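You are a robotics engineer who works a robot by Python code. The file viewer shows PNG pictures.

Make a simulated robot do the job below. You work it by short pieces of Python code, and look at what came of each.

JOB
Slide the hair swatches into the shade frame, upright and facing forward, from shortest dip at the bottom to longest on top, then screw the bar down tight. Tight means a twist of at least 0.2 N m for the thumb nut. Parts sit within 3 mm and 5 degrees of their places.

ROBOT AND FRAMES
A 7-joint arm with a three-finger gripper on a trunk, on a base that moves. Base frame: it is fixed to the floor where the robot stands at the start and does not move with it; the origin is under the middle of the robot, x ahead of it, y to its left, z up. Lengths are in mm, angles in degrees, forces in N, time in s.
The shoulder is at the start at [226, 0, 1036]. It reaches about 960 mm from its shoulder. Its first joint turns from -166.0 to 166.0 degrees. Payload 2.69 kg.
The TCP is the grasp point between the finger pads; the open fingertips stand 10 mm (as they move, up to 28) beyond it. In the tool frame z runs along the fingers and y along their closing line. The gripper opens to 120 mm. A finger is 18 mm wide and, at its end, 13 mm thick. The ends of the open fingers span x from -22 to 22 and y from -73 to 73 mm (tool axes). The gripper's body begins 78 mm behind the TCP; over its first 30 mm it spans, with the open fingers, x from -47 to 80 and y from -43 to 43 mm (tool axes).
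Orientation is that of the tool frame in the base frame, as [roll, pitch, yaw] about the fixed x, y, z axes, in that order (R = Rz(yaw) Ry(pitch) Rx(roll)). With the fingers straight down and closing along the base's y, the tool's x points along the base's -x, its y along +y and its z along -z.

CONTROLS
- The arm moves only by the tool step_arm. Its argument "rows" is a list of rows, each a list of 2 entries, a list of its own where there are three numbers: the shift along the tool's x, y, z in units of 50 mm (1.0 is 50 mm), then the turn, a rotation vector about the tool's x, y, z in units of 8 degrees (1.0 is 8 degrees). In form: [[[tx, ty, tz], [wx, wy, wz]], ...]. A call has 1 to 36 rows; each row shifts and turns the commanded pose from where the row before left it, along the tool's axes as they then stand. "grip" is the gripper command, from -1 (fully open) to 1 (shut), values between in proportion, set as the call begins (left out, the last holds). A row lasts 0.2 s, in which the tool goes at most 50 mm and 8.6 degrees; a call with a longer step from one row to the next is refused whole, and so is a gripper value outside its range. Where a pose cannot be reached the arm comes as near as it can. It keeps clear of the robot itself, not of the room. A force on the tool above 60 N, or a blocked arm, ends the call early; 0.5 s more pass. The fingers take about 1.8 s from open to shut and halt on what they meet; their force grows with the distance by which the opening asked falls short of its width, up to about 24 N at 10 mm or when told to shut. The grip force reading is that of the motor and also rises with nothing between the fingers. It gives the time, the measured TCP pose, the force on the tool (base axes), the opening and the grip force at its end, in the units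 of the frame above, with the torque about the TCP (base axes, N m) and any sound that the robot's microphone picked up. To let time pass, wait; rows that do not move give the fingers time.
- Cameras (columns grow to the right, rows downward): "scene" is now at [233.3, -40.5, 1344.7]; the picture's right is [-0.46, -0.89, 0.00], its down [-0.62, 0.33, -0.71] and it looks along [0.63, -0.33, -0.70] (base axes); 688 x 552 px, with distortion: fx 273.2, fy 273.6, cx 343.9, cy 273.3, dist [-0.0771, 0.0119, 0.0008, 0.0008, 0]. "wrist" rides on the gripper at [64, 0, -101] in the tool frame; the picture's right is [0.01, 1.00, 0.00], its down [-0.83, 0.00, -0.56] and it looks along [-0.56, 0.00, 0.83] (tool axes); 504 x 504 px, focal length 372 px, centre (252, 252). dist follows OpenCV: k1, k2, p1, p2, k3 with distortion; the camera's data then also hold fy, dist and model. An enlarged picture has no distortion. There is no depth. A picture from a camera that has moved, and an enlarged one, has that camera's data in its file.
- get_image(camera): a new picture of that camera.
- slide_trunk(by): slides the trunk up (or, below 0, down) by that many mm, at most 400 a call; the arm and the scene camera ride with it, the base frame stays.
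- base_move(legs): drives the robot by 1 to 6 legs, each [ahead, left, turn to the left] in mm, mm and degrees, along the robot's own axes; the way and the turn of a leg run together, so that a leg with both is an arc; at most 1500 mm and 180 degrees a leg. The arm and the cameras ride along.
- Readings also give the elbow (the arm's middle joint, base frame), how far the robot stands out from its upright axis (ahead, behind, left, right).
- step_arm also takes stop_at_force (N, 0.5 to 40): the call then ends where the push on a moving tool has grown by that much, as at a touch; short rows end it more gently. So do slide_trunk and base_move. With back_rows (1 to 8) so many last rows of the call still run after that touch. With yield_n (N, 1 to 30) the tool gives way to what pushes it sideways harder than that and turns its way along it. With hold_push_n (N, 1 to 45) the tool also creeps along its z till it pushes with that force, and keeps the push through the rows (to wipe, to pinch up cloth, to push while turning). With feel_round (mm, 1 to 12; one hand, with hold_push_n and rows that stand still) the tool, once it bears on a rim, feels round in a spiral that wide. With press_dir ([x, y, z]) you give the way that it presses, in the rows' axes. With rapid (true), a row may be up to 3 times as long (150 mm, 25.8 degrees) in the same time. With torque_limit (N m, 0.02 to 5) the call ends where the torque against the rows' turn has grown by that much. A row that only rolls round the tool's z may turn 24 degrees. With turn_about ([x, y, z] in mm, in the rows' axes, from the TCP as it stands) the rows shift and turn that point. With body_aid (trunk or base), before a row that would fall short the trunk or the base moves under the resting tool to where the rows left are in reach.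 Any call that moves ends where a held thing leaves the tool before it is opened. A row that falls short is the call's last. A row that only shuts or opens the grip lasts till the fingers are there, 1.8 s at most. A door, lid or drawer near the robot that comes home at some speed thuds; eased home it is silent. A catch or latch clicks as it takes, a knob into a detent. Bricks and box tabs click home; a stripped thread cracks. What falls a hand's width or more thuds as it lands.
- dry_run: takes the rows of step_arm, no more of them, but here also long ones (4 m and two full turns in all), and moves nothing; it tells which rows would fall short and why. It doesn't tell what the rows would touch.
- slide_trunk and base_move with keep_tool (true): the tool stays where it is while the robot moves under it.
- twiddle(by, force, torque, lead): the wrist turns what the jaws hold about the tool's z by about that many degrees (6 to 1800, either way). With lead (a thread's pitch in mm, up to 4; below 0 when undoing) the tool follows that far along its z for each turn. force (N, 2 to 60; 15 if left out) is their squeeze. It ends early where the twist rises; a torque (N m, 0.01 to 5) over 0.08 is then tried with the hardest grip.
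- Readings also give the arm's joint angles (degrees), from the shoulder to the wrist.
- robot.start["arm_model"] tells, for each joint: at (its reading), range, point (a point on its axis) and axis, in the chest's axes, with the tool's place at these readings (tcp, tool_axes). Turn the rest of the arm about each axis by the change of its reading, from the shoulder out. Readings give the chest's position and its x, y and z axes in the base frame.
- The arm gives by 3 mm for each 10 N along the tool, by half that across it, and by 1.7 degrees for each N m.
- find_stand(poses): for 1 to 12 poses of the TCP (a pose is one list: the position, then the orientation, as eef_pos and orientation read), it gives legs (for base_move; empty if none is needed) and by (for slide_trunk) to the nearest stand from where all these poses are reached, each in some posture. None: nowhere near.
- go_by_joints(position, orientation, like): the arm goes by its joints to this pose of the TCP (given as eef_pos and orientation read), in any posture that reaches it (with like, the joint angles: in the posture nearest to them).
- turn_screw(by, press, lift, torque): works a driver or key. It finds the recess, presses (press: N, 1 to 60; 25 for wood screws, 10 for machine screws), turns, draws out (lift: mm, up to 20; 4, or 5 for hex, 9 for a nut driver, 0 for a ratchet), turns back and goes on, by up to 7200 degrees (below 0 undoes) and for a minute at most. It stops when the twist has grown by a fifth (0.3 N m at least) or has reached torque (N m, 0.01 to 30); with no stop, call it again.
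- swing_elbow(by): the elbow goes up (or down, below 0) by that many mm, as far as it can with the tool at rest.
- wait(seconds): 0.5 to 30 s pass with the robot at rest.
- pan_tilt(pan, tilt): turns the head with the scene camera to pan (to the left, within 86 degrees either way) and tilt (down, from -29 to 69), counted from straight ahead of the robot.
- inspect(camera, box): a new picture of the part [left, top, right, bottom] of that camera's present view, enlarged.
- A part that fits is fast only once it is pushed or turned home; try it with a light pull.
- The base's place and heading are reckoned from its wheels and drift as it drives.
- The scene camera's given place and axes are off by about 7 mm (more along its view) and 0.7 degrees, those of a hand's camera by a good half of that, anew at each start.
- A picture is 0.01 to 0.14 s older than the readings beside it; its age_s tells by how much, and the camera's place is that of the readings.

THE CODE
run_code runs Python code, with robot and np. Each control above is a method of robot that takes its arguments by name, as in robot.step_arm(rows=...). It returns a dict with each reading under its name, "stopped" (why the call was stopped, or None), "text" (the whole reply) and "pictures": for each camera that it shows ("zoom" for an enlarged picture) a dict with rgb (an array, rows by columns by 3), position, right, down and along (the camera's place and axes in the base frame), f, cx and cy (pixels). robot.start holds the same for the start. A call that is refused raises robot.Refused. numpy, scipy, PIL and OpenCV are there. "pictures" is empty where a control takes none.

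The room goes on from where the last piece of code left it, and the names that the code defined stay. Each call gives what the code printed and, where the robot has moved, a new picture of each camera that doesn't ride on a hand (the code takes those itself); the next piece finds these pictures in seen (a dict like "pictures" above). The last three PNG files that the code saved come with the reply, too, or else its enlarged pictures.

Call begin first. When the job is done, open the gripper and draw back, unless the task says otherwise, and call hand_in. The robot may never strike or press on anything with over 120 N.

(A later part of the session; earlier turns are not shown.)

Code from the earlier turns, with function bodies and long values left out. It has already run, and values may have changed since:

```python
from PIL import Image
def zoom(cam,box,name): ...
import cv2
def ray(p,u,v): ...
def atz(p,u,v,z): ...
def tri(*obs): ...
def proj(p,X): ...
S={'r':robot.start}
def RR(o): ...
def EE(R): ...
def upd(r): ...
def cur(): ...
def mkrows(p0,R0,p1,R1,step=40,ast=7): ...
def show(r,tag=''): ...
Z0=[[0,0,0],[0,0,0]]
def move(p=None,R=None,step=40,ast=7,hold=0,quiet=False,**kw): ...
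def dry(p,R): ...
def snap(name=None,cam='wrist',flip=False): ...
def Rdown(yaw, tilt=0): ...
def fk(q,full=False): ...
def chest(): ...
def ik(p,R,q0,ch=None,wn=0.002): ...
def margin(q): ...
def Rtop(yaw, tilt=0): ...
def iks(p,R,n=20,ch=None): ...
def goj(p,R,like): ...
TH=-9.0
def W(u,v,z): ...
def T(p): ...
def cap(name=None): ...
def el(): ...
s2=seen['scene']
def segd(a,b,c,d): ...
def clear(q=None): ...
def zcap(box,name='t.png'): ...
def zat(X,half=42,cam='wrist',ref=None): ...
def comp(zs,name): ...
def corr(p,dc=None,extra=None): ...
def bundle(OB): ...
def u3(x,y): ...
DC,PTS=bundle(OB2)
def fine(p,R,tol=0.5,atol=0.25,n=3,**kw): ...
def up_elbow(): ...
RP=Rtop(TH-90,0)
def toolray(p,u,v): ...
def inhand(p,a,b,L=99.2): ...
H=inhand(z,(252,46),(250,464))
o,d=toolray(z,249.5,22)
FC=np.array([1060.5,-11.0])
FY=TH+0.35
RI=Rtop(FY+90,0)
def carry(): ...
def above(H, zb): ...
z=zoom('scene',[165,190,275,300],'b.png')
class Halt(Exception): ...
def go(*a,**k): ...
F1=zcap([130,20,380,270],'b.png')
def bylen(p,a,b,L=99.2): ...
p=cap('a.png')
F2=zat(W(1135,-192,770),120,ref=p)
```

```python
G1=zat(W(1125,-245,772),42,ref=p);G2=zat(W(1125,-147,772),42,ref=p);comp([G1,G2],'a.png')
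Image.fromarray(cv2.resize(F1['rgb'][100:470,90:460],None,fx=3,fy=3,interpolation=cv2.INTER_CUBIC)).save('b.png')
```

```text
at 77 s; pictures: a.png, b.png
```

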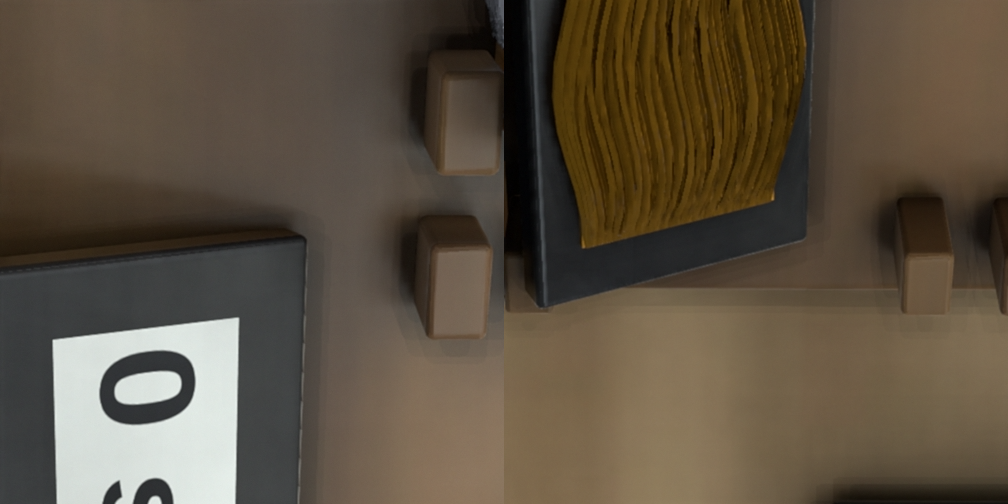

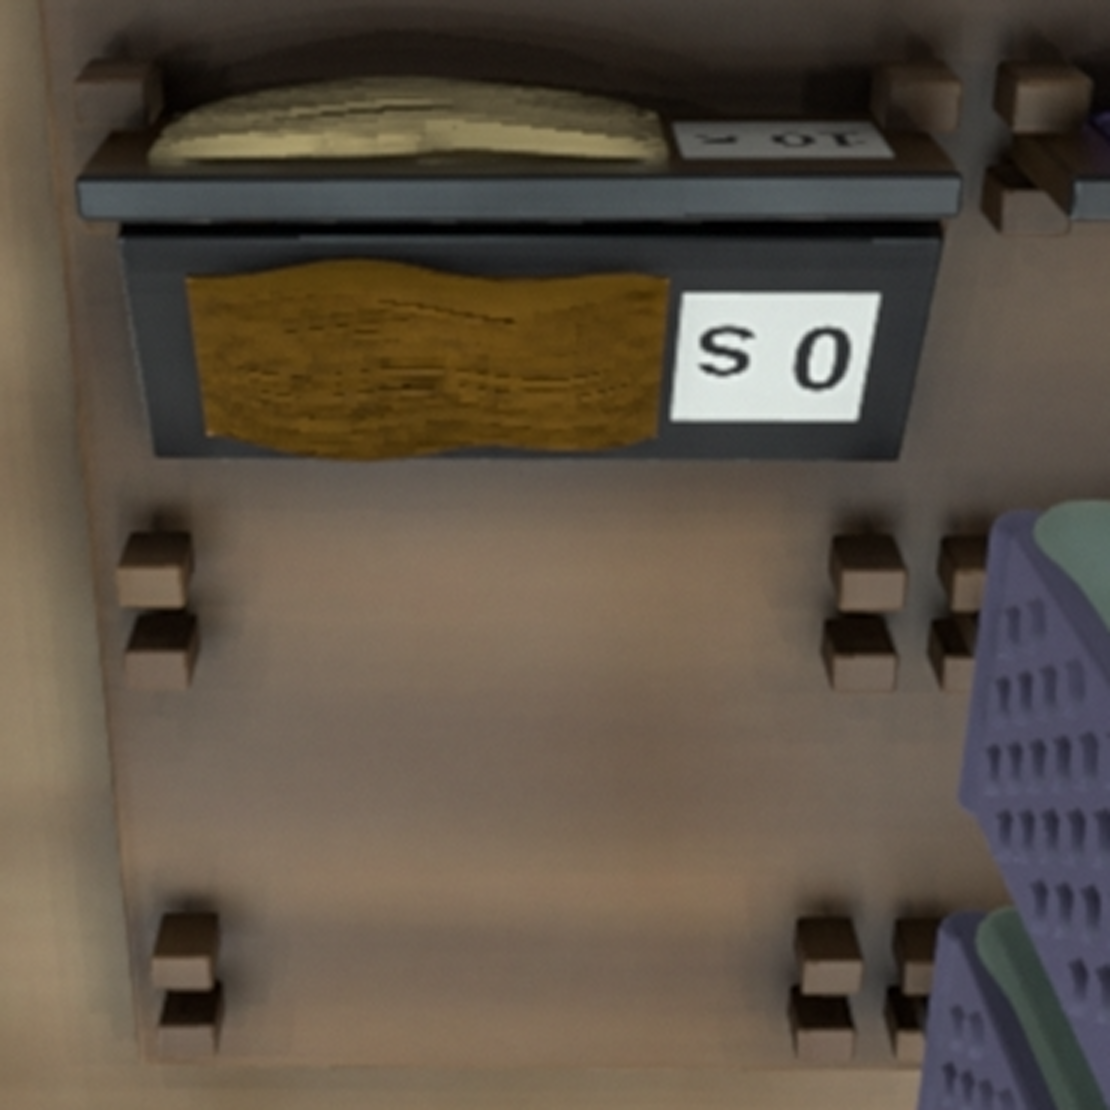

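```python
def f3(x,y): return (90+(x+0.5)/3-0.5,100+(y+0.5)/3-0.5)
def tt(n,*o):
    X,e=tri(*[(corr(a),b,c) for a,b,c in o]);print(n,T(X),e);return T(X)
tt('lug3R top wall-side inner',(F1,*f3(835,568)),(G1,429,338))
tt('lug3R top wall-side outer',(F1,*f3(906,568)),(G1,431,248))
tt('lug3R top slot-side outer',(F1,*f3(901,611)),(G1,491,248))
tt('lug3R bottom wall-side outer',(F1,*f3(892,535)),(G1,419,216))
tt('lug3L top wall-side outer',(F1,*f3(118,566)),(G2,902-504,314))
tt('lug3L top wall-side inner',(F1,*f3(190,566)),(G2,902-504,255))
tt('lug3L bot wall-side inner',(F1,*f3(193,533)),(G2,899-504,198))
tt('sw low R',(F1,*f3(899,460)),(G1,306,238))
tt('sw low L',(F1,*f3(156,458)),(G2,806-504,240))
tt('sw high L',(F1,*f3(121,238)),(G2,546-504,306))
for n,uv in dict(r3a=(868,590),r3b=(863,672),r4a=(830,976),r4b=(824,1043),l3a=(153,587),l3b=(160,669),l4a=(185,972),l4b=(189,1038),l2a=(112,100),r2a=(922,112)).items(): print(n,T(atz(corr(F1),*f3(*uv),776)))
```

```text
lug3R top wall-side inner [1108.33 -237.63  774.24] [0.21, 0.21]
lug3R top wall-side outer [1109.1  -246.58  776.48] [0.04, 0.04]
lug3R top slot-side outer [1103.35 -246.59  776.73] [0.18, 0.18]
lug3R bottom wall-side outer [1108.99 -246.69  763.25] [0.16, 0.16]
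lug3L top wall-side outer [1108.69 -142.19  777.05] [0.08, 0.08]
lug3L top wall-side inner [1109.44 -152.    779.06] [0.0, 0.0]
lug3L bot wall-side inner [1108.64 -150.63  764.12] [0.04, 0.04]
sw low R [1120.58 -245.6   767.63] [0.07, 0.07]
sw low L [1120.15 -146.84  767.86] [0.02, 0.02]
sw high L [1151.27 -146.71  782.23] [0.19, 0.19]
r3a [1105.8  -241.93  776.  ]
r3b [1094.15 -242.44  776.  ]
r4a [1046.17 -242.41  776.  ]
r4b [1034.45 -242.59  776.  ]
l3a [1105.34 -146.42  776.  ]
l3b [1093.65 -146.51  776.  ]
l4a [1045.71 -146.75  776.  ]
l4b [1034.14 -146.59  776.  ]
l2a [1165.73 -146.02  776.  ]
r2a [1165.01 -242.28  776.  ]
at 77 s; pictures: none, as the robot has not moved
```

```python
go(W(1128,-194,850),RP,grip=0.97,hold=4);up_elbow()
go(W(1128,-194,818),RP,step=15,hold=2);up_elbow();fine(W(1128,-194,816),RP,n=2);el();print(clear())
r=move(W(1128,-194,795),RP,step=1,stop_at_force=2)
r=upd(robot.wait(seconds=0.5));show(r);print(T(cur()[0]));el()
p=snap('a.png')
```

```text
fine: T [1127.24 -192.83  816.4 ] err [-0.76  1.17  0.4 ] ang [ 0.1  -0.02 -0.  ] F [0.4, 0.4, -0.6] w 0.1
q [-45.2, 122.3, 123.2, 93.8, 54.8, 60.3, 61.2] elbow [ 830.92  -67.04 1214.4 ]
{'board': (125, 211), 'postR': (104, 145), 'postL': (213, 257)}
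 t 85.6 pos [1082.9, -368.7, 805.1] ori [180.0, 0.1, -98.9] F [0.2, -0.1, 0.5] M [0.03, 0.0, -0.02] w 0.1 gf 19.8 STOP:stopped in row 15: the force on the tool changed by as much as was asked; the commanded pose now lies on the row's line, as far along as the tool got
 t 86.1 pos [1082.8, -368.7, 805.3] ori [179.9, 0.1, -98.9] F [0.4, -0.1, -0.5] M [0.0, -0.02, 0.02] w 0.1 gf 19.1 
[1127.15 -194.77  805.3 ]
q [-51.5, 108.7, 108.0, 93.8, 71.7, 71.9, 53.9] elbow [ 830.5   -19.02 1142.9 ]
at 86 s; pictures: scene, a.png
```

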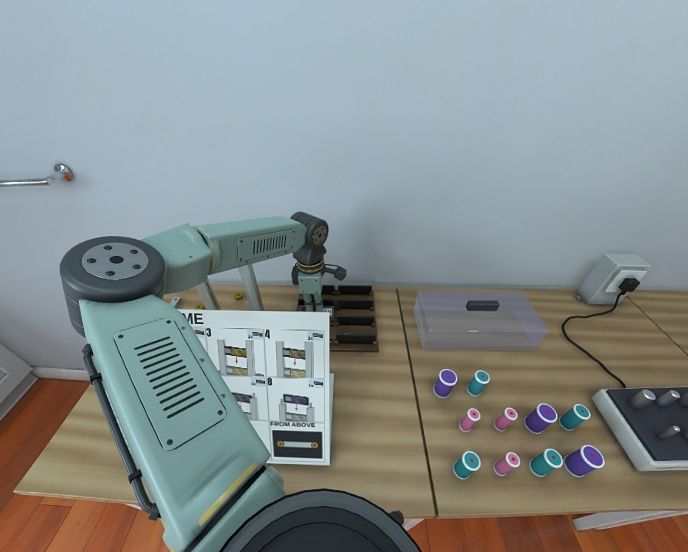

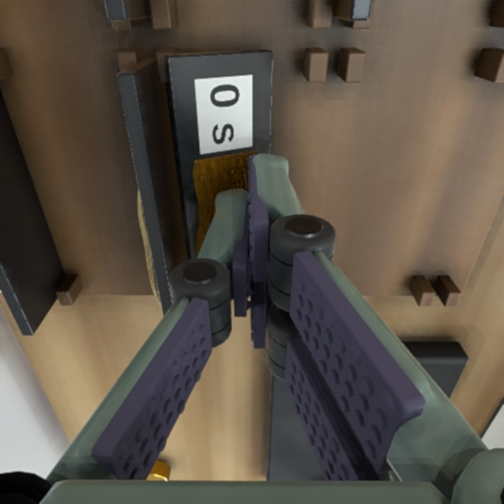

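```python
print(clear())
go(W(1128,-194,900),RP,step=25);up_elbow()
go(W(1100,-250,1100),RP)
go(W(1000,-270,1200),Rtop(TH,35),hold=1);el()
def showik(p,R,q0):
    q,e=ik(p,R,q0,wn=0.02);c,C=chest()
    print(T(p),q.round(0),'err',round(e,1),'elbow',T(c+C@fk(q,True)[2][3]).round(0),clear(q));return q
for pp,R,q7 in [(W(1100,-194,795),RP,128),(W(1040,-194,795),RP,128),(W(1040,-305,795),RP,128),(W(1222,-194,795),RP,128),(W(1057,-11,1100),RI,-20),(W(1057,-11,970),RI,-20)]:
    showik(pp,R,[50,105,-100,90,-70,80,q7])
qq=showik(W(1000,-270,1200),Rtop(TH,35),[60,107,-45,105,-84,95,45])
```

```text
{'board': (83, 210), 'postR': (82, 146), 'postL': (186, 258)}
q [-69.2, 116.6, 43.2, 113.9, 74.4, 97.5, -58.1] elbow [ 721.62   12.54 1220.8 ]
[1100. -194.  795.] [  40.  105. -104.  100.  -77.   74.  147.] err 0.0 elbow [ 880. -467. 1120.] {'board': (114, 183), 'postR': (135, 135), 'postL': (252, 252)}
[1040. -194.  795.] [  45.  107. -102.  113.  -79.   72.  154.] err 0.0 elbow [ 859. -490. 1132.] {'board': (83, 123), 'postR': (130, 130), 'postL': (250, 250)}
[1040. -305.  795.] [  60.  107. -102.  114.  -79.   72.  141.] err 0.0 elbow [ 795. -550. 1134.] {'board': (124, 133), 'postR': (241, 241), 'postL': (361, 361)}
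[1222. -194.  795.] [  26.   99. -105.   67.  -75.   80.  129.] err 0.0 elbow [ 925. -393. 1085.] {'board': (129, 305), 'postR': (198, 208), 'postL': (298, 298)}
[1057.  -11. 1100.] [ 16. 124. -85.  75. -58. 102. -25.] err 0.0 elbow [ 884. -314. 1241.] {'board': (227, 159), 'postR': (265, 74), 'postL': (292, 83)}
[1057.  -11.  970.] [ 19. 116. -91.  90. -64.  89. -20.] err 0.0 elbow [ 906. -340. 1194.] {'board': (174, 140), 'postR': (156, 54), 'postL': (169, 66)}
[1000. -270. 1200.] [ 66. 113. -42. 114. -78. 103.  59.] err 0.0 elbow [ 744. -551. 1200.] {'board': (333, 195), 'postR': (444, 261), 'postL': (511, 363)}
at 94 s; pictures: scene
```

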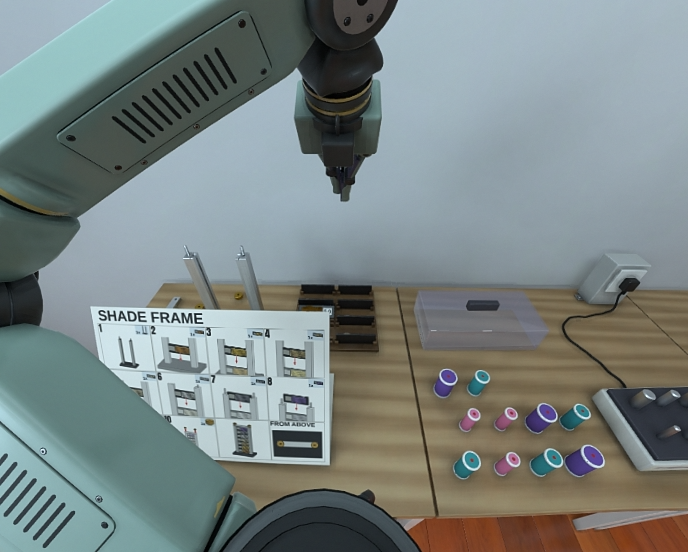

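```python
print(T(np.r_[S['r']['robot x, y, heading'][:2],0]))
r=upd(robot.base_move(legs=[[-450,0,0]]));show(r)
p0,R0=cur()
try:
    r=goj(p0+W(40,0,0),R0,[62,110,-45,108,-80,100,59]);el()
except robot.Refused as e: print('refused',e)
```

```text
[ 361.81 -272.66    0.  ]
 t 96.8 pos [488.9, -368.1, 1200.5] ori [179.7, -35.2, -9.8] F [0.1, 0.5, 0.0] M [0.01, 0.05, 0.02] w 0.1 gf 19.5 
refused it found no way there; nothing moved
at 97 s; pictures: scene
```

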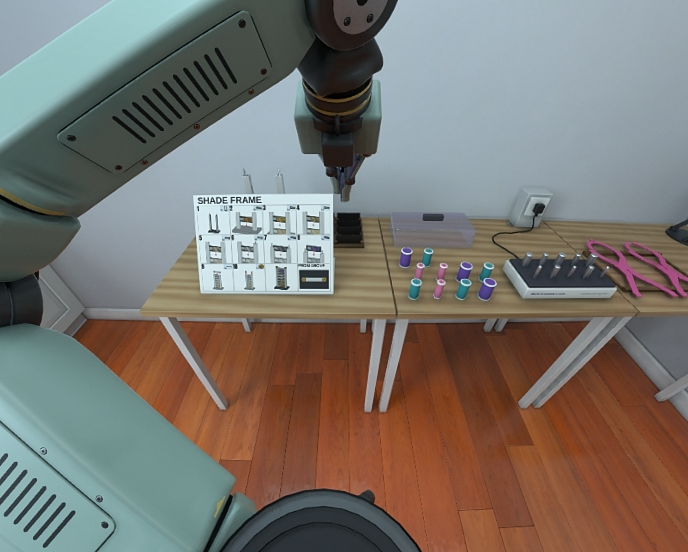

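```python
def fkw(q):
    c,C=chest();p,R=fk(np.array(q,float));return c+C@p,C@R
def goq(q):
    p,R=fkw(q);return goj(p,R,q)
chain=[[-45,95,30,95,55,50,-35],[0,70,0,70,0,25,0],[45,95,-30,95,-55,50,35],[64,112,-43,110,-79,100,59]]
qs=[S['r']['joint angles']]+chain
for a,b in zip(qs[:-1],qs[1:]):
    print([T(fkw(np.array(a)+(np.array(b)-np.array(a))*t)[0]).round(0).tolist() for t in(0.25,0.5,0.75,1)])
try:
    for q in chain: goq(q)
except robot.Refused as e: print('refused',e)
el()
```

```text
[[551.0, -357.0, 1244.0], [551.0, -407.0, 1306.0], [549.0, -427.0, 1379.0], [559.0, -414.0, 1449.0]]
[[550.0, -383.0, 1513.0], [590.0, -327.0, 1539.0], [681.0, -285.0, 1513.0], [799.0, -286.0, 1427.0]]
[[681.0, -286.0, 1513.0], [591.0, -241.0, 1539.0], [552.0, -185.0, 1513.0], [562.0, -153.0, 1449.0]]
[[563.0, -143.0, 1377.0], [570.0, -165.0, 1306.0], [574.0, -215.0, 1247.0], [567.0, -284.0, 1209.0]]
refused it found no way there; nothing moved
q [-69.2, 116.6, 43.2, 113.9, 74.3, 97.5, -58.0] elbow [ 265.04    2.09 1219.9 ]
at 97 s; pictures: scene
```

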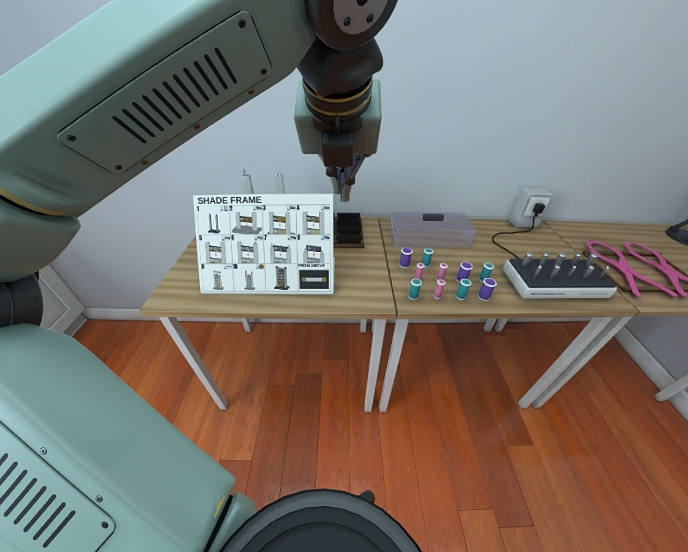

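```python
chain=[[-50,110,50,80,75,70,-50],[-30,90,40,60,60,45,-35],[-10,75,15,45,25,25,-10],[10,75,-15,45,-25,25,10],[30,90,-40,60,-60,45,35],[50,110,-50,80,-75,70,50],[64,112,-43,110,-79,100,59]]
for q in chain: print(q,T(fkw(q)[0]).round(0),EE(fkw(q)[1]).round(0))
print(dry(*fkw(chain[0])))
try:
    for q in chain[:2]: goq(q)
except robot.Refused as e: print('refused',e)
el()
```

```text
[-50, 110, 50, 80, 75, 70, -50] [ 731. -345. 1310.] [127. -36.  15.]
[-30, 90, 40, 60, 60, 45, -35] [ 853. -378. 1338.] [ 78. -13.  26.]
[-10, 75, 15, 45, 25, 25, -10] [ 964. -308. 1285.] [35. 29. 20.]
[10, 75, -15, 45, -25, 25, 10] [ 965. -268. 1285.] [-35.  29. -40.]
[30, 90, -40, 60, -60, 45, 35] [ 855. -195. 1338.] [-78. -13. -45.]
[50, 110, -50, 80, -75, 70, 50] [ 733. -226. 1310.] [-127.  -36.  -35.]
[64, 112, -43, 110, -79, 100, 59] [ 567. -284. 1209.] [-174.  -35.  -14.]
every row is in reach
 t 99.1 pos [667.4, -455.1, 1311.8] ori [126.9, -35.9, 15.4] F [0.0, -0.5, 0.2] M [0.0, 0.01, 0.01] w 0.1 gf 19.4 
[-50.2, 110.5, 50.6, 79.7, 74.1, 69.5, -49.8]
refused it found no way there; nothing moved
q [-50.2, 110.5, 50.6, 79.7, 74.1, 69.5, -49.8] elbow [ 361.1   -46.38 1184.6 ]
at 99 s; pictures: scene
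```

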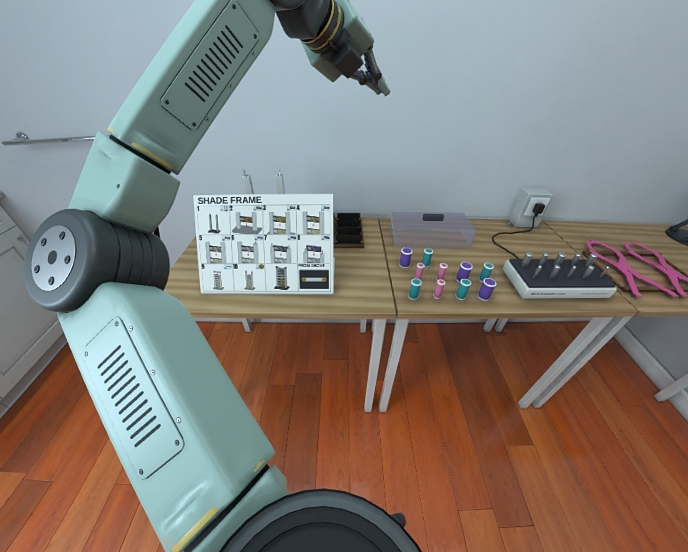

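```python
upd(robot.step_arm(rows=[Z0],grip=0))
print(dry(*fkw(chain[1])))
for q in [chain[1],chain[5],chain[6]]:
    try:
        goq(q);break
    except robot.Refused as e: print(q,'refused',e)
el()
```

```text
every row is in reach
[-30, 90, 40, 60, 60, 45, -35] refused it found no way there; nothing moved
[50, 110, -50, 80, -75, 70, 50] refused it found no way there; nothing moved
[64, 112, -43, 110, -79, 100, 59] refused it found no way there; nothing moved
q [-50.2, 110.5, 50.6, 79.7, 74.1, 69.5, -49.8] elbow [ 361.1   -46.38 1184.6 ]
at 100 s; pictures: scene
```

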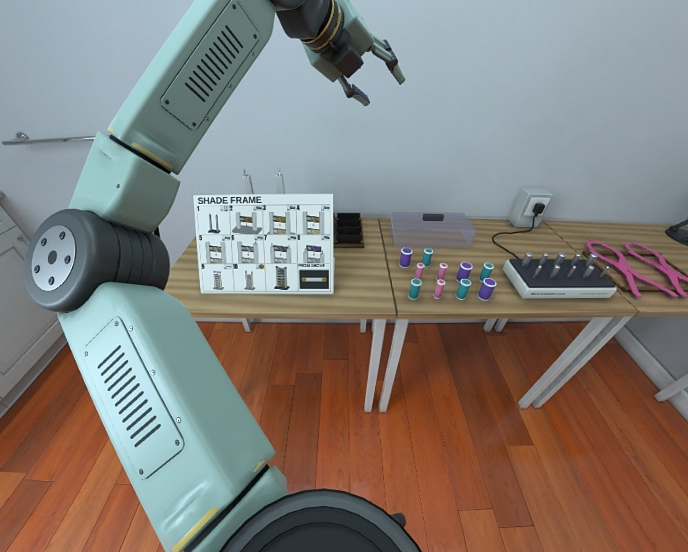

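```python
go(*fkw(chain[1]),hold=1);el()
r=upd(robot.swing_elbow(by=-250));show(r);el();print(r['text'][-600:])
```

```text
q [-29.1, 89.4, 38.2, 59.7, 62.0, 46.1, -35.1] elbow [ 454.   -127.25 1060.3 ]
 t 103.8 pos [781.9, -506.9, 1339.6] ori [77.5, -13.2, 25.8] F [-0.7, 1.2, -0.5] M [0.03, -0.01, 0.02] w 59.2 gf 0.1 
q [-20.6, 85.5, 21.0, 59.0, 81.2, 55.2, -39.1] elbow [ 472.7  -166.71 1035.1 ]
time: 103.8
eef_pos: [781.9, -506.9, 1339.6]
orientation: [77.5, -13.2, 25.8]
contact_force: [-0.7, 1.2, -0.5]
moment: [0.03, -0.01, 0.02]
grip_width: 59.2
finger_force: 0.1
joint angles: [-20.6, 85.5, 21.0, 59.0, 81.2, 55.2, -39.1]
elbow: [440.8, -238.6, 1035.1]
out of reach, approached as far as the arm can: row 1
trunk travel left (down, up): [-614.0, 0.0]
robot x, y, heading: [-141.5, -257.1, -9.7]
stands out: [985.0, 306.0, 306.0, 306.0]
chest position: [-15.8, -278.5, 1032.5]
chest axes: [[0.986, -0.1669, 0.0003], [0.1669, 0.986, 0.0], [-0.0003, 0.0001, 1.0]]
head pan, tilt: [0.0, 40.0]
at 104 s; pictures: scene
```

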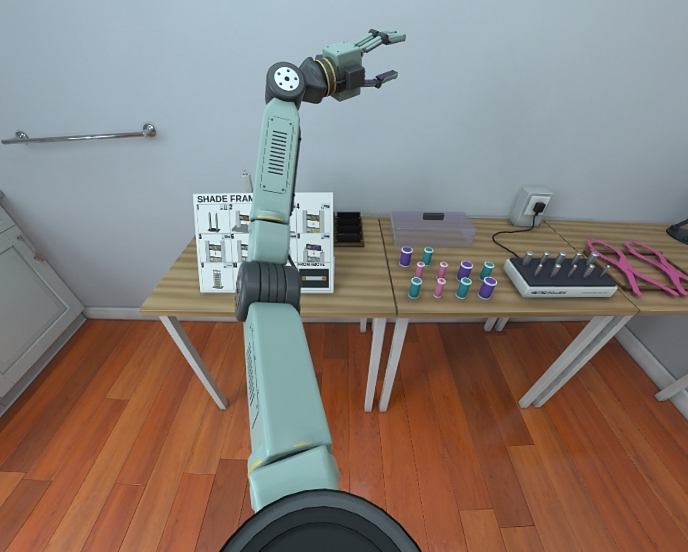

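```python
chain=[[-10,92,10,55,45,40,-25],[0,93,0,55,0,35,0],[12,93,-15,55,-45,40,25],[30,98,-40,60,-65,50,38],[50,110,-50,80,-75,70,50],[64,112,-43,110,-79,100,59]]
for q in chain: print(q,T(fkw(q)[0]).round(0),EE(fkw(q)[1]).round(0))
for q in chain:
    try: goq(q)
    except robot.Refused as e:
        print(q,'refused',e);break
el()
```

```text
[-10, 92, 10, 55, 45, 40, -25] [ 745. -375. 1546.] [37. -5. 11.]
[0, 93, 0, 55, 0, 35, 0] [ 694. -285. 1608.] [ -0.  -3. -10.]
[12, 93, -15, 55, -45, 40, 25] [ 751. -174. 1538.] [-42.  -7. -32.]
[30, 98, -40, 60, -65, 50, 38] [ 816. -168. 1388.] [-83. -21. -44.]
[50, 110, -50, 80, -75, 70, 50] [ 731. -226. 1306.] [-127.  -36.  -35.]
[64, 112, -43, 110, -79, 100, 59] [ 565. -284. 1205.] [-174.  -36.  -14.]
 t 105.3 pos [677.8, -486.7, 1547.6] ori [36.8, -5.3, 11.0] F [-0.5, -0.3, -0.2] M [-0.02, 0.0, 0.01] w 59.2 gf 0.0 
[-10.5, 92.5, 11.0, 54.8, 43.6, 39.6, -24.6]
 t 106.8 pos [640.6, -388.9, 1606.2] ori [0.2, -2.8, -9.8] F [0.1, -0.4, 0.0] M [-0.03, -0.01, 0.0] w 59.2 gf 0.1 
[0.2, 91.9, -0.6, 56.6, 1.6, 34.2, -1.3]
 t 108.5 pos [715.9, -290.2, 1540.1] ori [-41.4, -7.0, -32.2] F [-0.4, -0.2, -0.4] M [0.04, -0.01, -0.02] w 59.2 gf 0.0 
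[12.5, 93.7, -16.3, 54.5, -43.0, 39.3, 24.2]
 t 109.9 pos [781.4, -291.8, 1385.1] ori [-83.1, -21.2, -43.6] F [0.4, -0.2, 0.9] M [0.0, -0.01, 0.01] w 59.2 gf 0.0 
[30.8, 98.0, -41.5, 60.7, -63.3, 48.8, 37.6]
 t 111.3 pos [686.5, -337.1, 1305.7] ori [-127.1, -36.1, -34.6] F [0.0, 0.3, 0.0] M [0.03, 0.0, 0.03] w 59.2 gf 0.1 
[50.5, 110.8, -50.5, 79.6, -73.7, 69.6, 49.6]
[64, 112, -43, 110, -79, 100, 59] refused it found no way there; nothing moved
q [50.5, 110.8, -50.5, 79.6, -73.7, 69.6, 49.6] elbow [ 354.45 -516.41 1181.1 ]
at 111 s; pictures: scene
```

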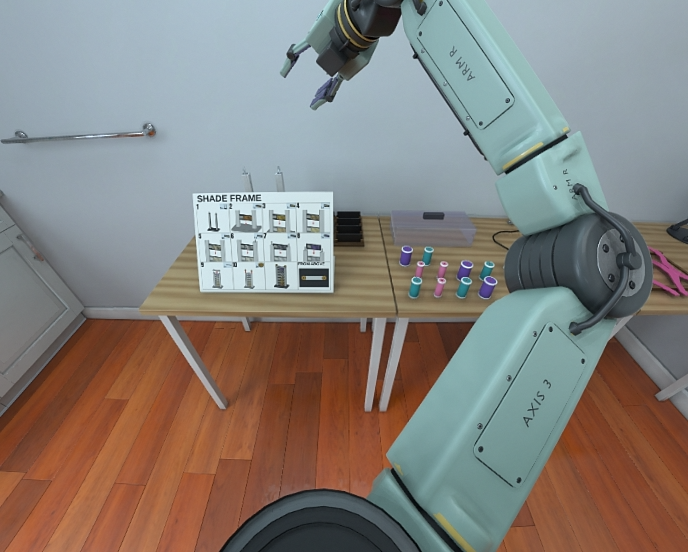

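```python
go(W(630,-280,1190),Rtop(TH,30),hold=1);el()
b=S['r']['robot x, y, heading'];bt=T(np.r_[b[:2],0]);print(bt,b)
h=np.radians(b[2]);d=W(368-bt[0],-335-bt[1],0)
leg=[d[0]*np.cos(h)+d[1]*np.sin(h),-d[0]*np.sin(h)+d[1]*np.cos(h),0];print(leg)
r=upd(robot.base_move(legs=[list(map(float,leg))]));show(r);print(T(np.r_[r['robot x, y, heading'][:2],0]),r['robot x, y, heading'],T(cur()[0]))
p=snap('a.png')
```

```text
q [57.3, 117.3, -54.9, 97.4, -79.6, 98.3, 49.3] elbow [ 318.16 -525.09 1215.7 ]
[ -99.54 -276.07    0.  ] [-141.5, -257.1, -9.7]
[np.float64(468.22365270476473), np.float64(-53.21353341768828), 0]
 t 116.3 pos [1044.4, -504.5, 1192.3] ori [180.0, -30.0, -8.6] F [0.1, -0.4, 0.6] M [0.0, 0.03, -0.03] w 59.2 gf 0.1 
[ 382.1  -335.56    0.  ] [324.9, -391.2, -9.4] [1110.46 -334.91 1192.3 ]
at 116 s; pictures: scene, a.png
```

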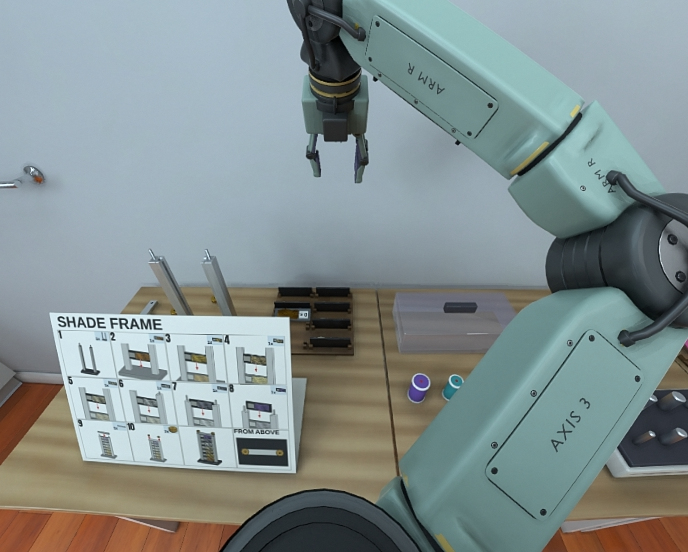

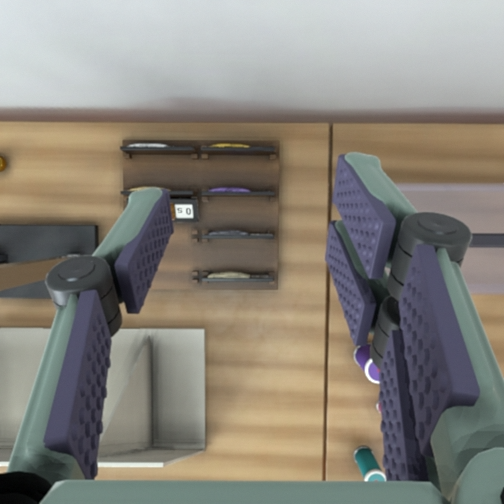

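```python
go(W(1080,-150,1120),Rtop(TH+20,5),grip=-1)
go(W(1060,45,1100),RI,hold=2);el()
p=cap();C1=zat(W(1060,50,1036),48,ref=p);C2=zat(W(1060,-69,1036),48,ref=p);comp([C1,C2],'a.png')
go(W(1120,-11,1100),Rtop(TH,0),hold=2);el()
p=cap();A1=zat(W(1060,50,1036),48,ref=p);A2=zat(W(1060,-69,1036),48,ref=p);comp([A1,A2],'b.png')
go(W(1165,-250,1090),Rtop(TH,0))
go(W(1165,-250,940),Rtop(TH,0),hold=2);el();print(clear())
p=cap();F1=zcap([40,0,464,330],'c.png')
```

```text
q [-8.8, 114.7, -78.1, 57.2, -74.1, 112.6, -18.8] elbow [ 922.15 -255.69 1192.5 ]
q [-3.2, 116.8, -84.0, 52.5, -71.3, 110.0, 60.6] elbow [ 926.73 -287.16 1199.7 ]
q [34.3, 103.1, -83.4, 84.7, -77.6, 97.5, 51.9] elbow [ 918.17 -506.7  1118.3 ]
{'board': (212, 247), 'postR': (245, 211), 'postL': (344, 321)}
at 127 s; pictures: scene, a.png, b.png, c.png
```

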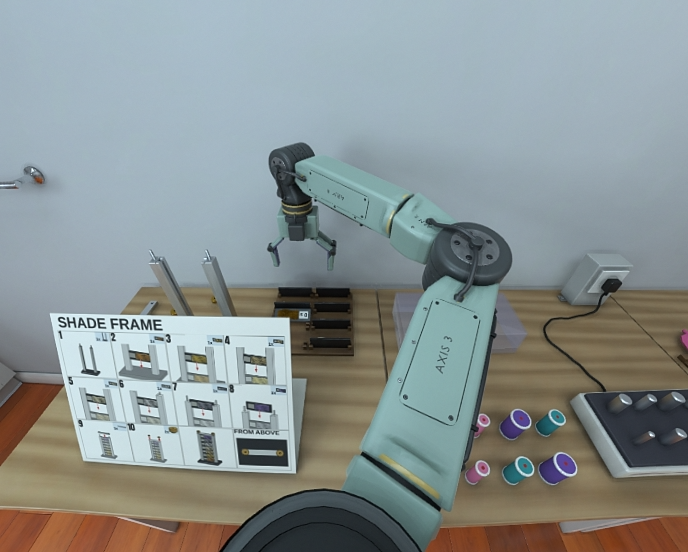

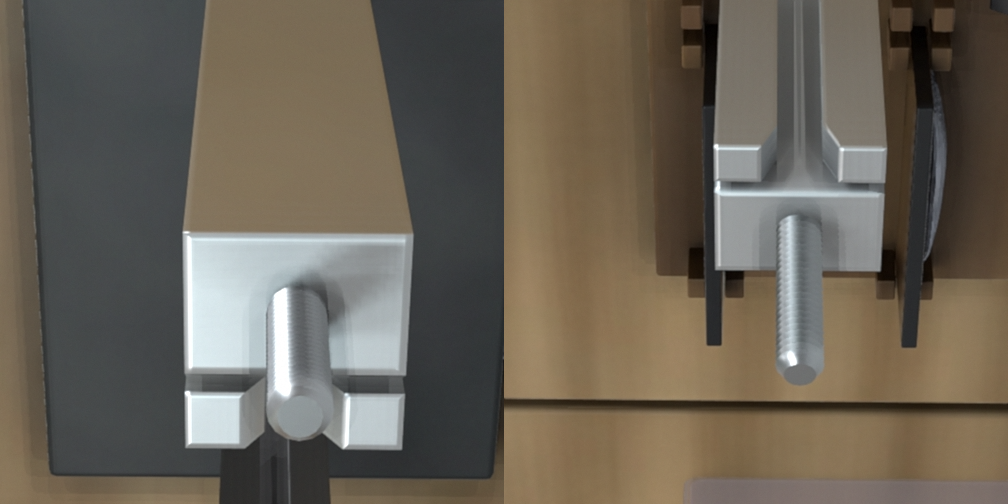

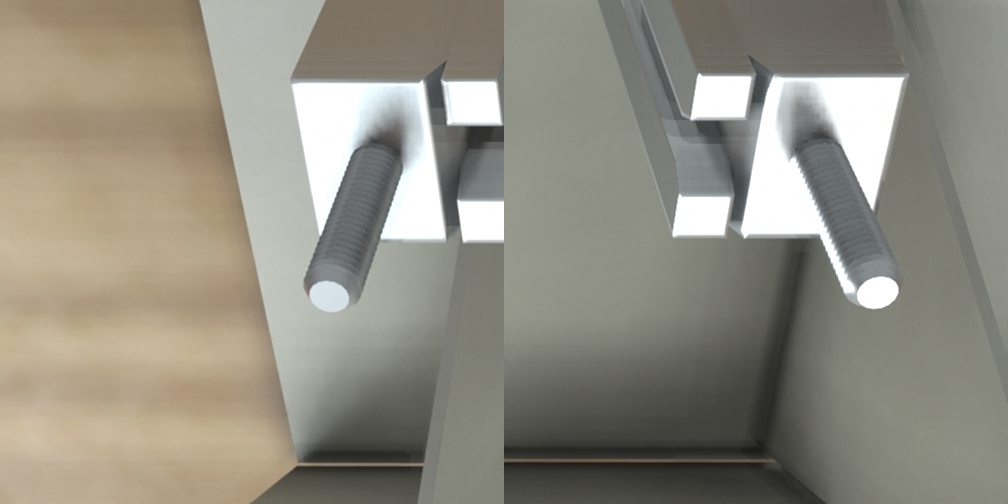

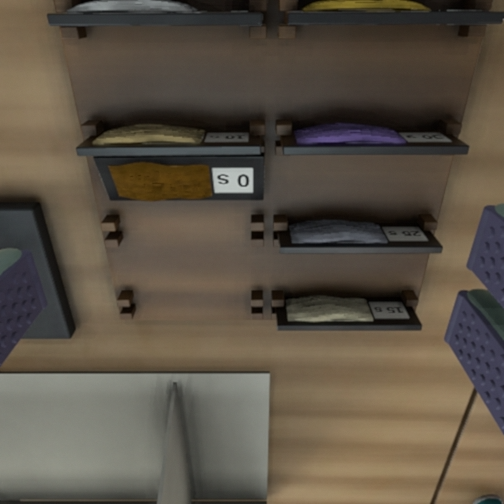

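```python
OLD=dict(PTS)
def ofs(name,p,uv): 
    X=T(atz(corr(p),*uv,OLD[name][2]));print(name,X,X-T(OLD[name]));return X
sL=tt('sL',(C1,299,414),(A1,329,296));sR=tt('sR',(C2,295,374),(A2,373,292))
tt('Lob',(C1,413,234),(A1,291,79));tt('Rob',(C2,377,271),(A2,403,72));tt('Rib',(C2,382,147),(A2,193,73));tt('Rif',(C2,210,145),(A2,167,237))
for n,pp,uv in [('sL',C1,(299,414)),('Lof',C1,(183,232)),('Lob',C1,(413,234)),('Lif',C1,(186,447)),('Lib',C1,(403,449)),('sR',C2,(295,374)),('Rif',C2,(210,145)),('Rib',C2,(382,147)),('Rof',C2,(212,270)),('Rob',C2,(377,271))]: ofs(n,pp,uv)
e2=dict(silver=((49,19),(263,18)),blond=((78,151),(264,150)),violet=((284,150),(467,149)),grey=((280,249),(441,249)),pale=((277,326),(421,326)))
for k,(a,b) in e2.items():
    A=T(atz(corr(F1),*a,797));B=T(atz(corr(F1),*b,797))
    print(k,(A+B)/2,'len',np.linalg.norm(A-B).round(1),'ang',np.degrees(np.arctan2(-(A-B)[0],(A-B)[1])).round(2))
print(T(atz(corr(F1),110,199,767.7)),T(atz(corr(F1),263,199,767.7)))
print('board TR',T(tri((seen['scene'],290,317),(s2,330,311))[0]), T(atz(seen['scene'],290,317,1024)))
```

```text
sL [1063.52   39.74 1047.15] [0.33, 0.33]
sR [1064.33  -77.12 1047.2 ] [0.12, 0.12]
Lob [1074.37   47.57 1023.61] [0.32, 0.32]
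Rob [1075.44  -84.65 1023.78] [0.06, 0.06]
Rib [1075.08  -62.52 1023.55] [0.12, 0.12]
Rif [1053.43  -62.63 1023.56] [0.15, 0.15]
sL [1063.75   39.78 1046.67] [ 3.56 -7.63  0.  ]
Lof [1052.88   47.46 1022.93] [ 3.64 -7.89  0.  ]
Lob [1074.62   47.65 1023.13] [ 3.74 -7.61  0.  ]
Lif [1053.02   25.14 1022.89] [ 3.62 -7.93  0.  ]
Lib [1074.92   25.31 1023.01] [ 3.88 -7.71  0.  ]
sR [1064.41  -77.72 1046.57] [ 3.57 -8.3   0.  ]
Rif [1053.49  -63.09 1022.91] [ 3.69 -8.06  0.  ]
Rib [1075.18  -62.84 1023.07] [ 3.59 -8.09  0.  ]
Rof [1053.66  -85.91 1022.82] [ 3.64 -8.61  0.  ]
Rob [1075.52  -85.22 1023.2 ] [ 3.84 -8.03  0.  ]
silver [1222.54 -203.18  797.  ] len 100.2 ang 0.32
blond [1162.   -204.11  797.  ] len 101.2 ang 0.49
violet [1162.9  -314.92  797.  ] len 98.7 ang 0.5
grey [1102.78 -315.12  797.  ] len 99.1 ang 0.29
pale [1043.34 -315.35  797.  ] len 99.3 ang 0.38
[1123.11 -156.09  767.7 ] [1123.51 -255.18  767.7 ]
board TR [ 955.74 -240.87  972.8 ] [ 912.48 -253.67 1024.  ]
at 127 s; pictures: none, as the robot has not moved
```

```python
FC=np.array([1064.1,-18.9]);FY=TH+0.35;RI=Rtop(FY+90,0);RP=Rtop(TH+0.4-90,0)
OBS={'board':(W(920,157,1024),W(920,-262,1024)),'postR':(W(1064,-74,760),W(1064,-74,1050)),'postL':(W(1064,36,760),W(1064,36,1050))}
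go(W(1140,-230,930),RP,grip=0.97,hold=2);el()
go(W(1131,-205,850),RP,hold=1);el();print(clear())
go(W(1131,-205,815),RP,step=15,hold=2);fine(W(1131,-205,812),RP,n=2);el();print(clear())
r=move(W(1131,-205,798),RP,step=1,stop_at_force=2.5)
p0,R0=cur()
r=move(p0+W(-9,0,0),R0,step=1,hold_push_n=2.5);print(T(cur()[0]));el();print(clear())
p=snap('a.png')
```

```text
q [35.0, 109.0, -89.1, 89.7, -71.1, 91.0, 144.5] elbow [ 907.85 -504.19 1151.5 ]
q [32.8, 103.7, -95.2, 94.2, -76.3, 83.8, 149.4] elbow [ 920.31 -498.47 1114.3 ]
{'board': (158, 211), 'postR': (152, 146), 'postL': (253, 249)}
  fine: T [1132.58 -205.45  813.  ] err [ 1.58 -0.45  1.  ] ang [ 0.2  -0.03 -0.  ] F [-0.6, -0.1, 0.2] w 0.0
q [32.4, 101.1, -98.3, 94.5, -79.2, 80.9, 149.7] elbow [ 926.61 -499.9  1098.  ]
{'board': (149, 213), 'postR': (149, 148), 'postL': (252, 251)}
 t 136.9 pos [1087.2, -380.1, 804.7] ori [179.9, -0.2, -98.6] F [-0.2, 0.1, 0.4] M [0.02, 0.04, 0.04] w 0.0 gf 18.0 STOP:stopped in row 12: the force on the tool changed by as much as was asked; the commanded pose now lies on the row's line, as far along as the tool got
 t 139.1 pos [1077.3, -377.4, 801.1] ori [179.9, -0.3, -98.6] F [-0.5, -0.5, 0.2] M [0.01, -0.01, -0.01] w 0.0 gf 17.8 
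[1123.08 -204.23  801.1 ]
q [32.8, 100.7, -99.4, 96.6, -80.3, 79.8, 151.4] elbow [ 925.9  -500.52 1094.6 ]
{'board': (142, 203), 'postR': (144, 143), 'postL': (248, 248)}
at 139 s; pictures: scene, a.png
```

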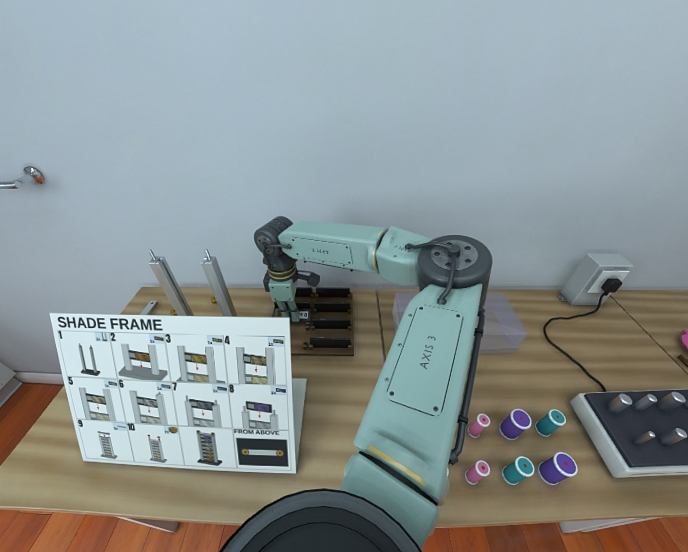

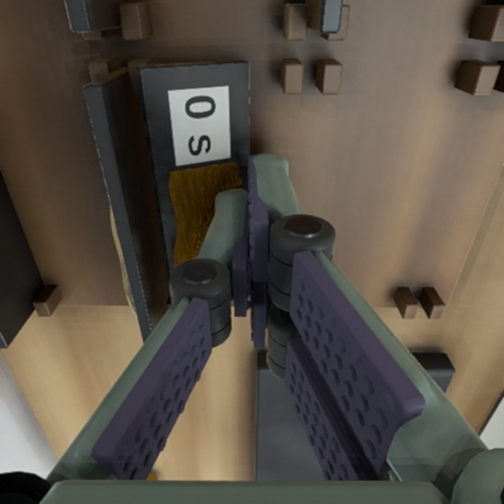

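```python
go(W(1123,-205,810),RP,step=10);go(W(1133,-205,809),RP,step=10,hold=2)
r=upd(robot.step_arm(rows=[Z0]*10,hold_push_n=4));show(r);print(T(cur()[0]))
p0,R0=cur()
r=move(p0+W(-8,0,0),R0,step=0.6,hold_push_n=4);print(T(cur()[0]))
p=snap('a.png')
```

```text
t 142.8 pos [1086.2, -382.0, 805.1] ori [-179.5, -0.2, -98.6] F [-0.1, -0.1, 4.7] M [0.01, -0.04, 0.02] w 0.0 gf 17.5 
[1132.59 -207.38  805.1 ]
 t 146.0 pos [1078.6, -380.2, 795.7] ori [-179.4, -0.2, -98.5] F [0.9, -0.6, 4.7] M [0.0, -0.09, 0.02] w 0.0 gf 17.7 
[1124.8  -206.79  795.7 ]
at 146 s; pictures: scene, a.png
```

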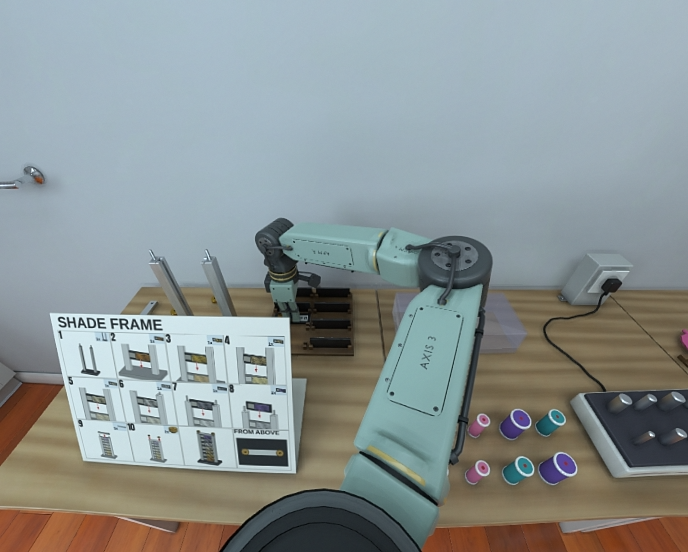

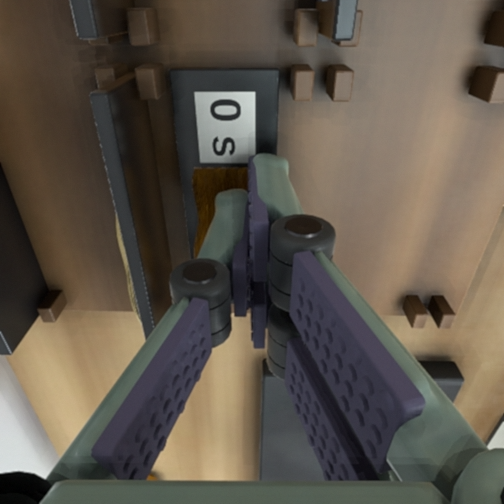

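```python
go(W(1124,-206,835),RP,step=15)
go(W(1165.5,-204,835),RP,step=20,grip=0.5,hold=3)
r=move(W(1165.5,-204,800),RP,step=8,hold=2,stop_at_force=4)
fine(W(1165.5,-204,800),RP,n=2)
z=zcap([130,0,380,420],'a.png')
```

```text
 t 150.1 pos [1120.1, -383.1, 799.4] ori [179.9, -0.2, -98.6] F [0.2, 0.1, 0.3] M [-0.01, 0.01, 0.01] w 30.2 gf 0.1 
  fine: T [1166.72 -204.91  799.3 ] err [ 1.22 -0.91 -0.7 ] ang [-0.14 -0.28  0.  ] F [0.1, -0.2, -0.5] w 30.2
at 152 s; pictures: scene, a.png
```

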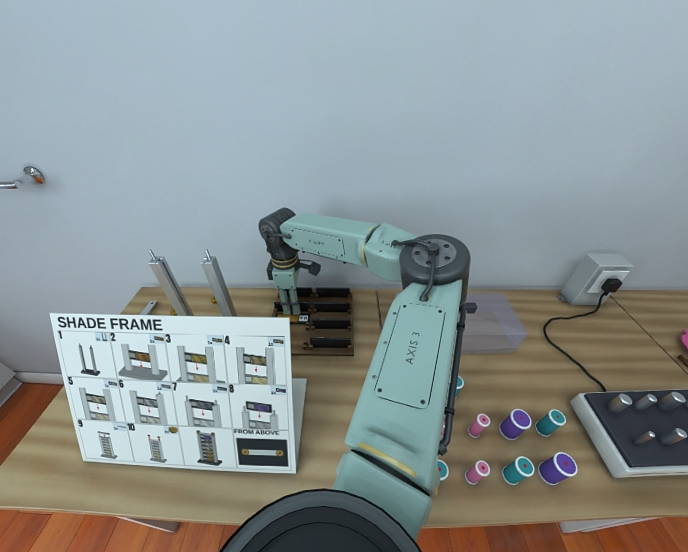

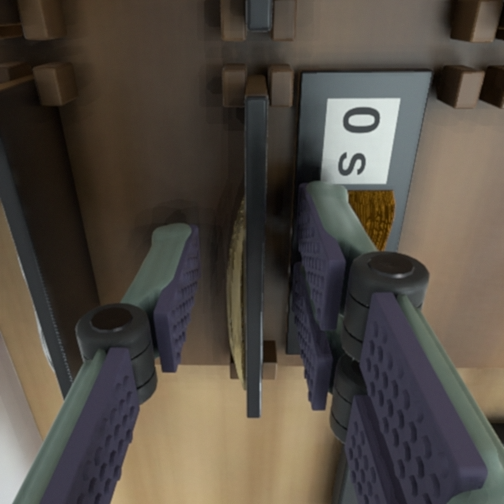

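```python
inhand(z,(256,97),(253.5,417))
r=upd(robot.step_arm(rows=[Z0,Z0],grip=1));show(r)
p0,R0=cur();print(T(p0))
go(p0+[0,0,20],R0,step=5,stop_at_force=8)
go(p0+[0,0,45],R0,step=10,hold=2);show(S['r'])
z=zcap([130,0,380,420],'a.png')
```

```text
in hand: centre [-3.08  1.91  0.73] ends [46.52  1.67  0.73] [-52.68   2.14   0.73]
 t 152.7 pos [1120.5, -384.4, 799.3] ori [-179.6, 0.1, -98.7] F [0.9, -0.8, 0.1] M [0.06, 0.03, 0.01] w 11.3 gf 24.2 
[1166.84 -204.38  799.3 ]
 t 155.1 pos [1121.7, -385.0, 844.8] ori [-179.7, 0.1, -98.5] F [0.3, -0.2, -0.5] M [-0.03, 0.05, 0.03] w 11.3 gf 23.3
at 155 s; pictures: scene, a.png
```

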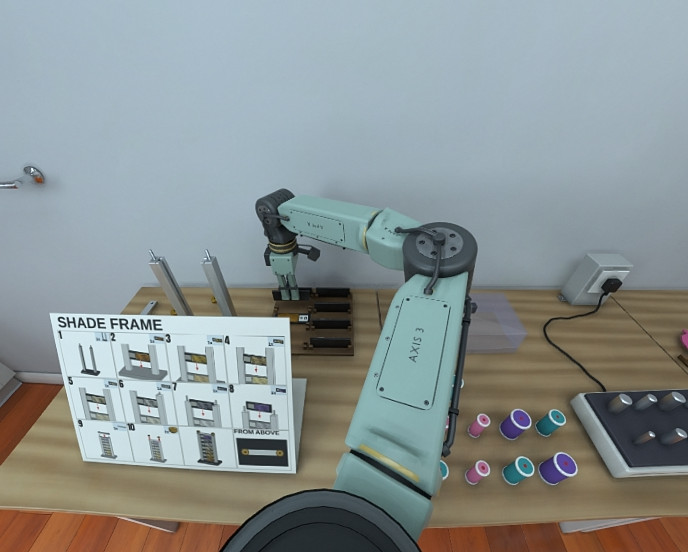

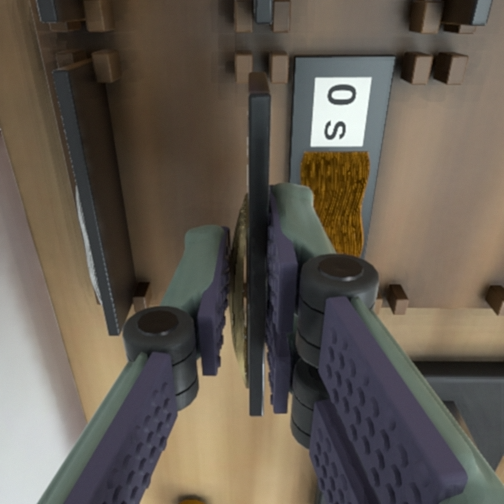

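```python
H=inhand(z,(259.5,94),(255.5,415))
tg=W(1042.7,-204.3,0)-RP@np.array([H[0],H[1],0])
go(np.r_[tg[:2],845],RP,step=15,hold=1);up_elbow();print(clear())
go(np.r_[tg[:2],817],RP,step=10,hold=2);fine(np.r_[tg[:2],817],RP,n=1);el();print(clear())
z=zcap([210,20,310,120],'a.png');z2=zcap([130,0,380,420],'b.png')
```

```text
in hand: centre [-1.18  2.85  2.97] ends [48.42  2.85  2.97] [-50.78   2.86   2.97]
{'board': (124, 126), 'postR': (135, 132), 'postL': (243, 241)}
  fine: T [1046.1  -204.67  818.9 ] err [0.54 0.78 1.9 ] ang [0. 0. 0.] F [0.6, 0.3, -0.3] w 11.3
q [36.6, 115.2, -104.8, 112.8, -70.9, 67.8, 158.4] elbow [ 890.73 -508.62 1179.5 ]
{'board': (107, 125), 'postR': (132, 132), 'postL': (242, 242)}
at 161 s; pictures: scene, a.png, b.png
```

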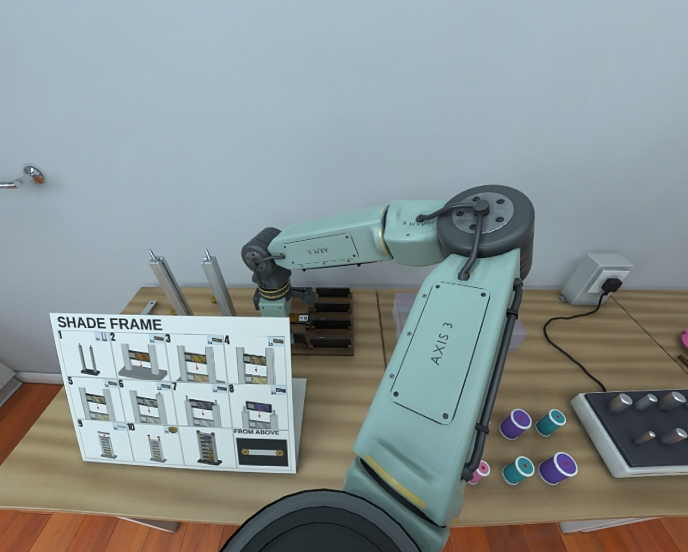

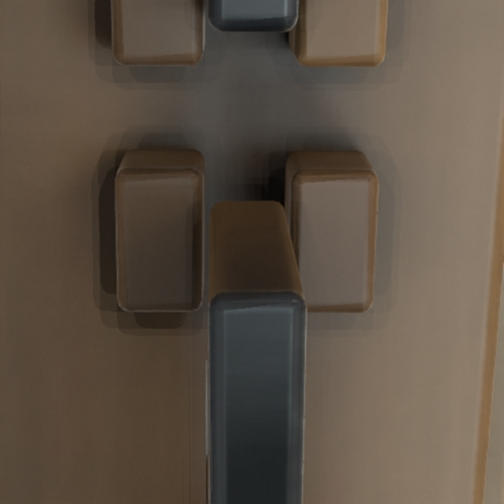

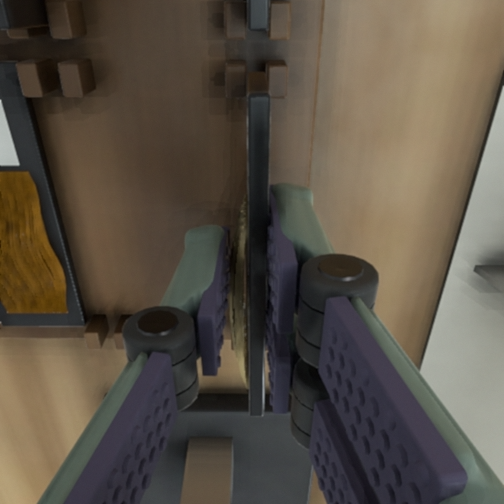

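```python
p0,R0=cur()
r=move(np.r_[p0[:2],798],R0,step=2,stop_at_force=3);print(T(cur()[0]),clear())
if cur()[0][2]<803:
    r=upd(robot.step_arm(rows=[Z0,Z0],grip=0.5));show(r)
    p0,R0=cur();go(p0+[0,0,50],R0,step=15,hold=1)
p=snap('a.png')
```

```text
t 163.2 pos [1001.4, -365.7, 800.6] ori [180.0, 0.1, -98.6] F [-0.4, 0.6, 1.4] M [0.04, 0.0, -0.02] w 11.3 gf 23.8 STOP:stopped in row 11: the force on the tool changed by as much as was asked; the commanded pose now lies on the row's line, as far along as the tool got
[1046.28 -204.54  800.6 ] {'board': (100, 125), 'postR': (133, 133), 'postL': (242, 242)}
 t 164.4 pos [1001.4, -365.7, 800.6] ori [180.0, 0.1, -98.6] F [-0.5, -0.4, -1.0] M [0.02, 0.02, 0.03] w 30.5 gf 0.0
at 166 s; pictures: scene, a.png
```

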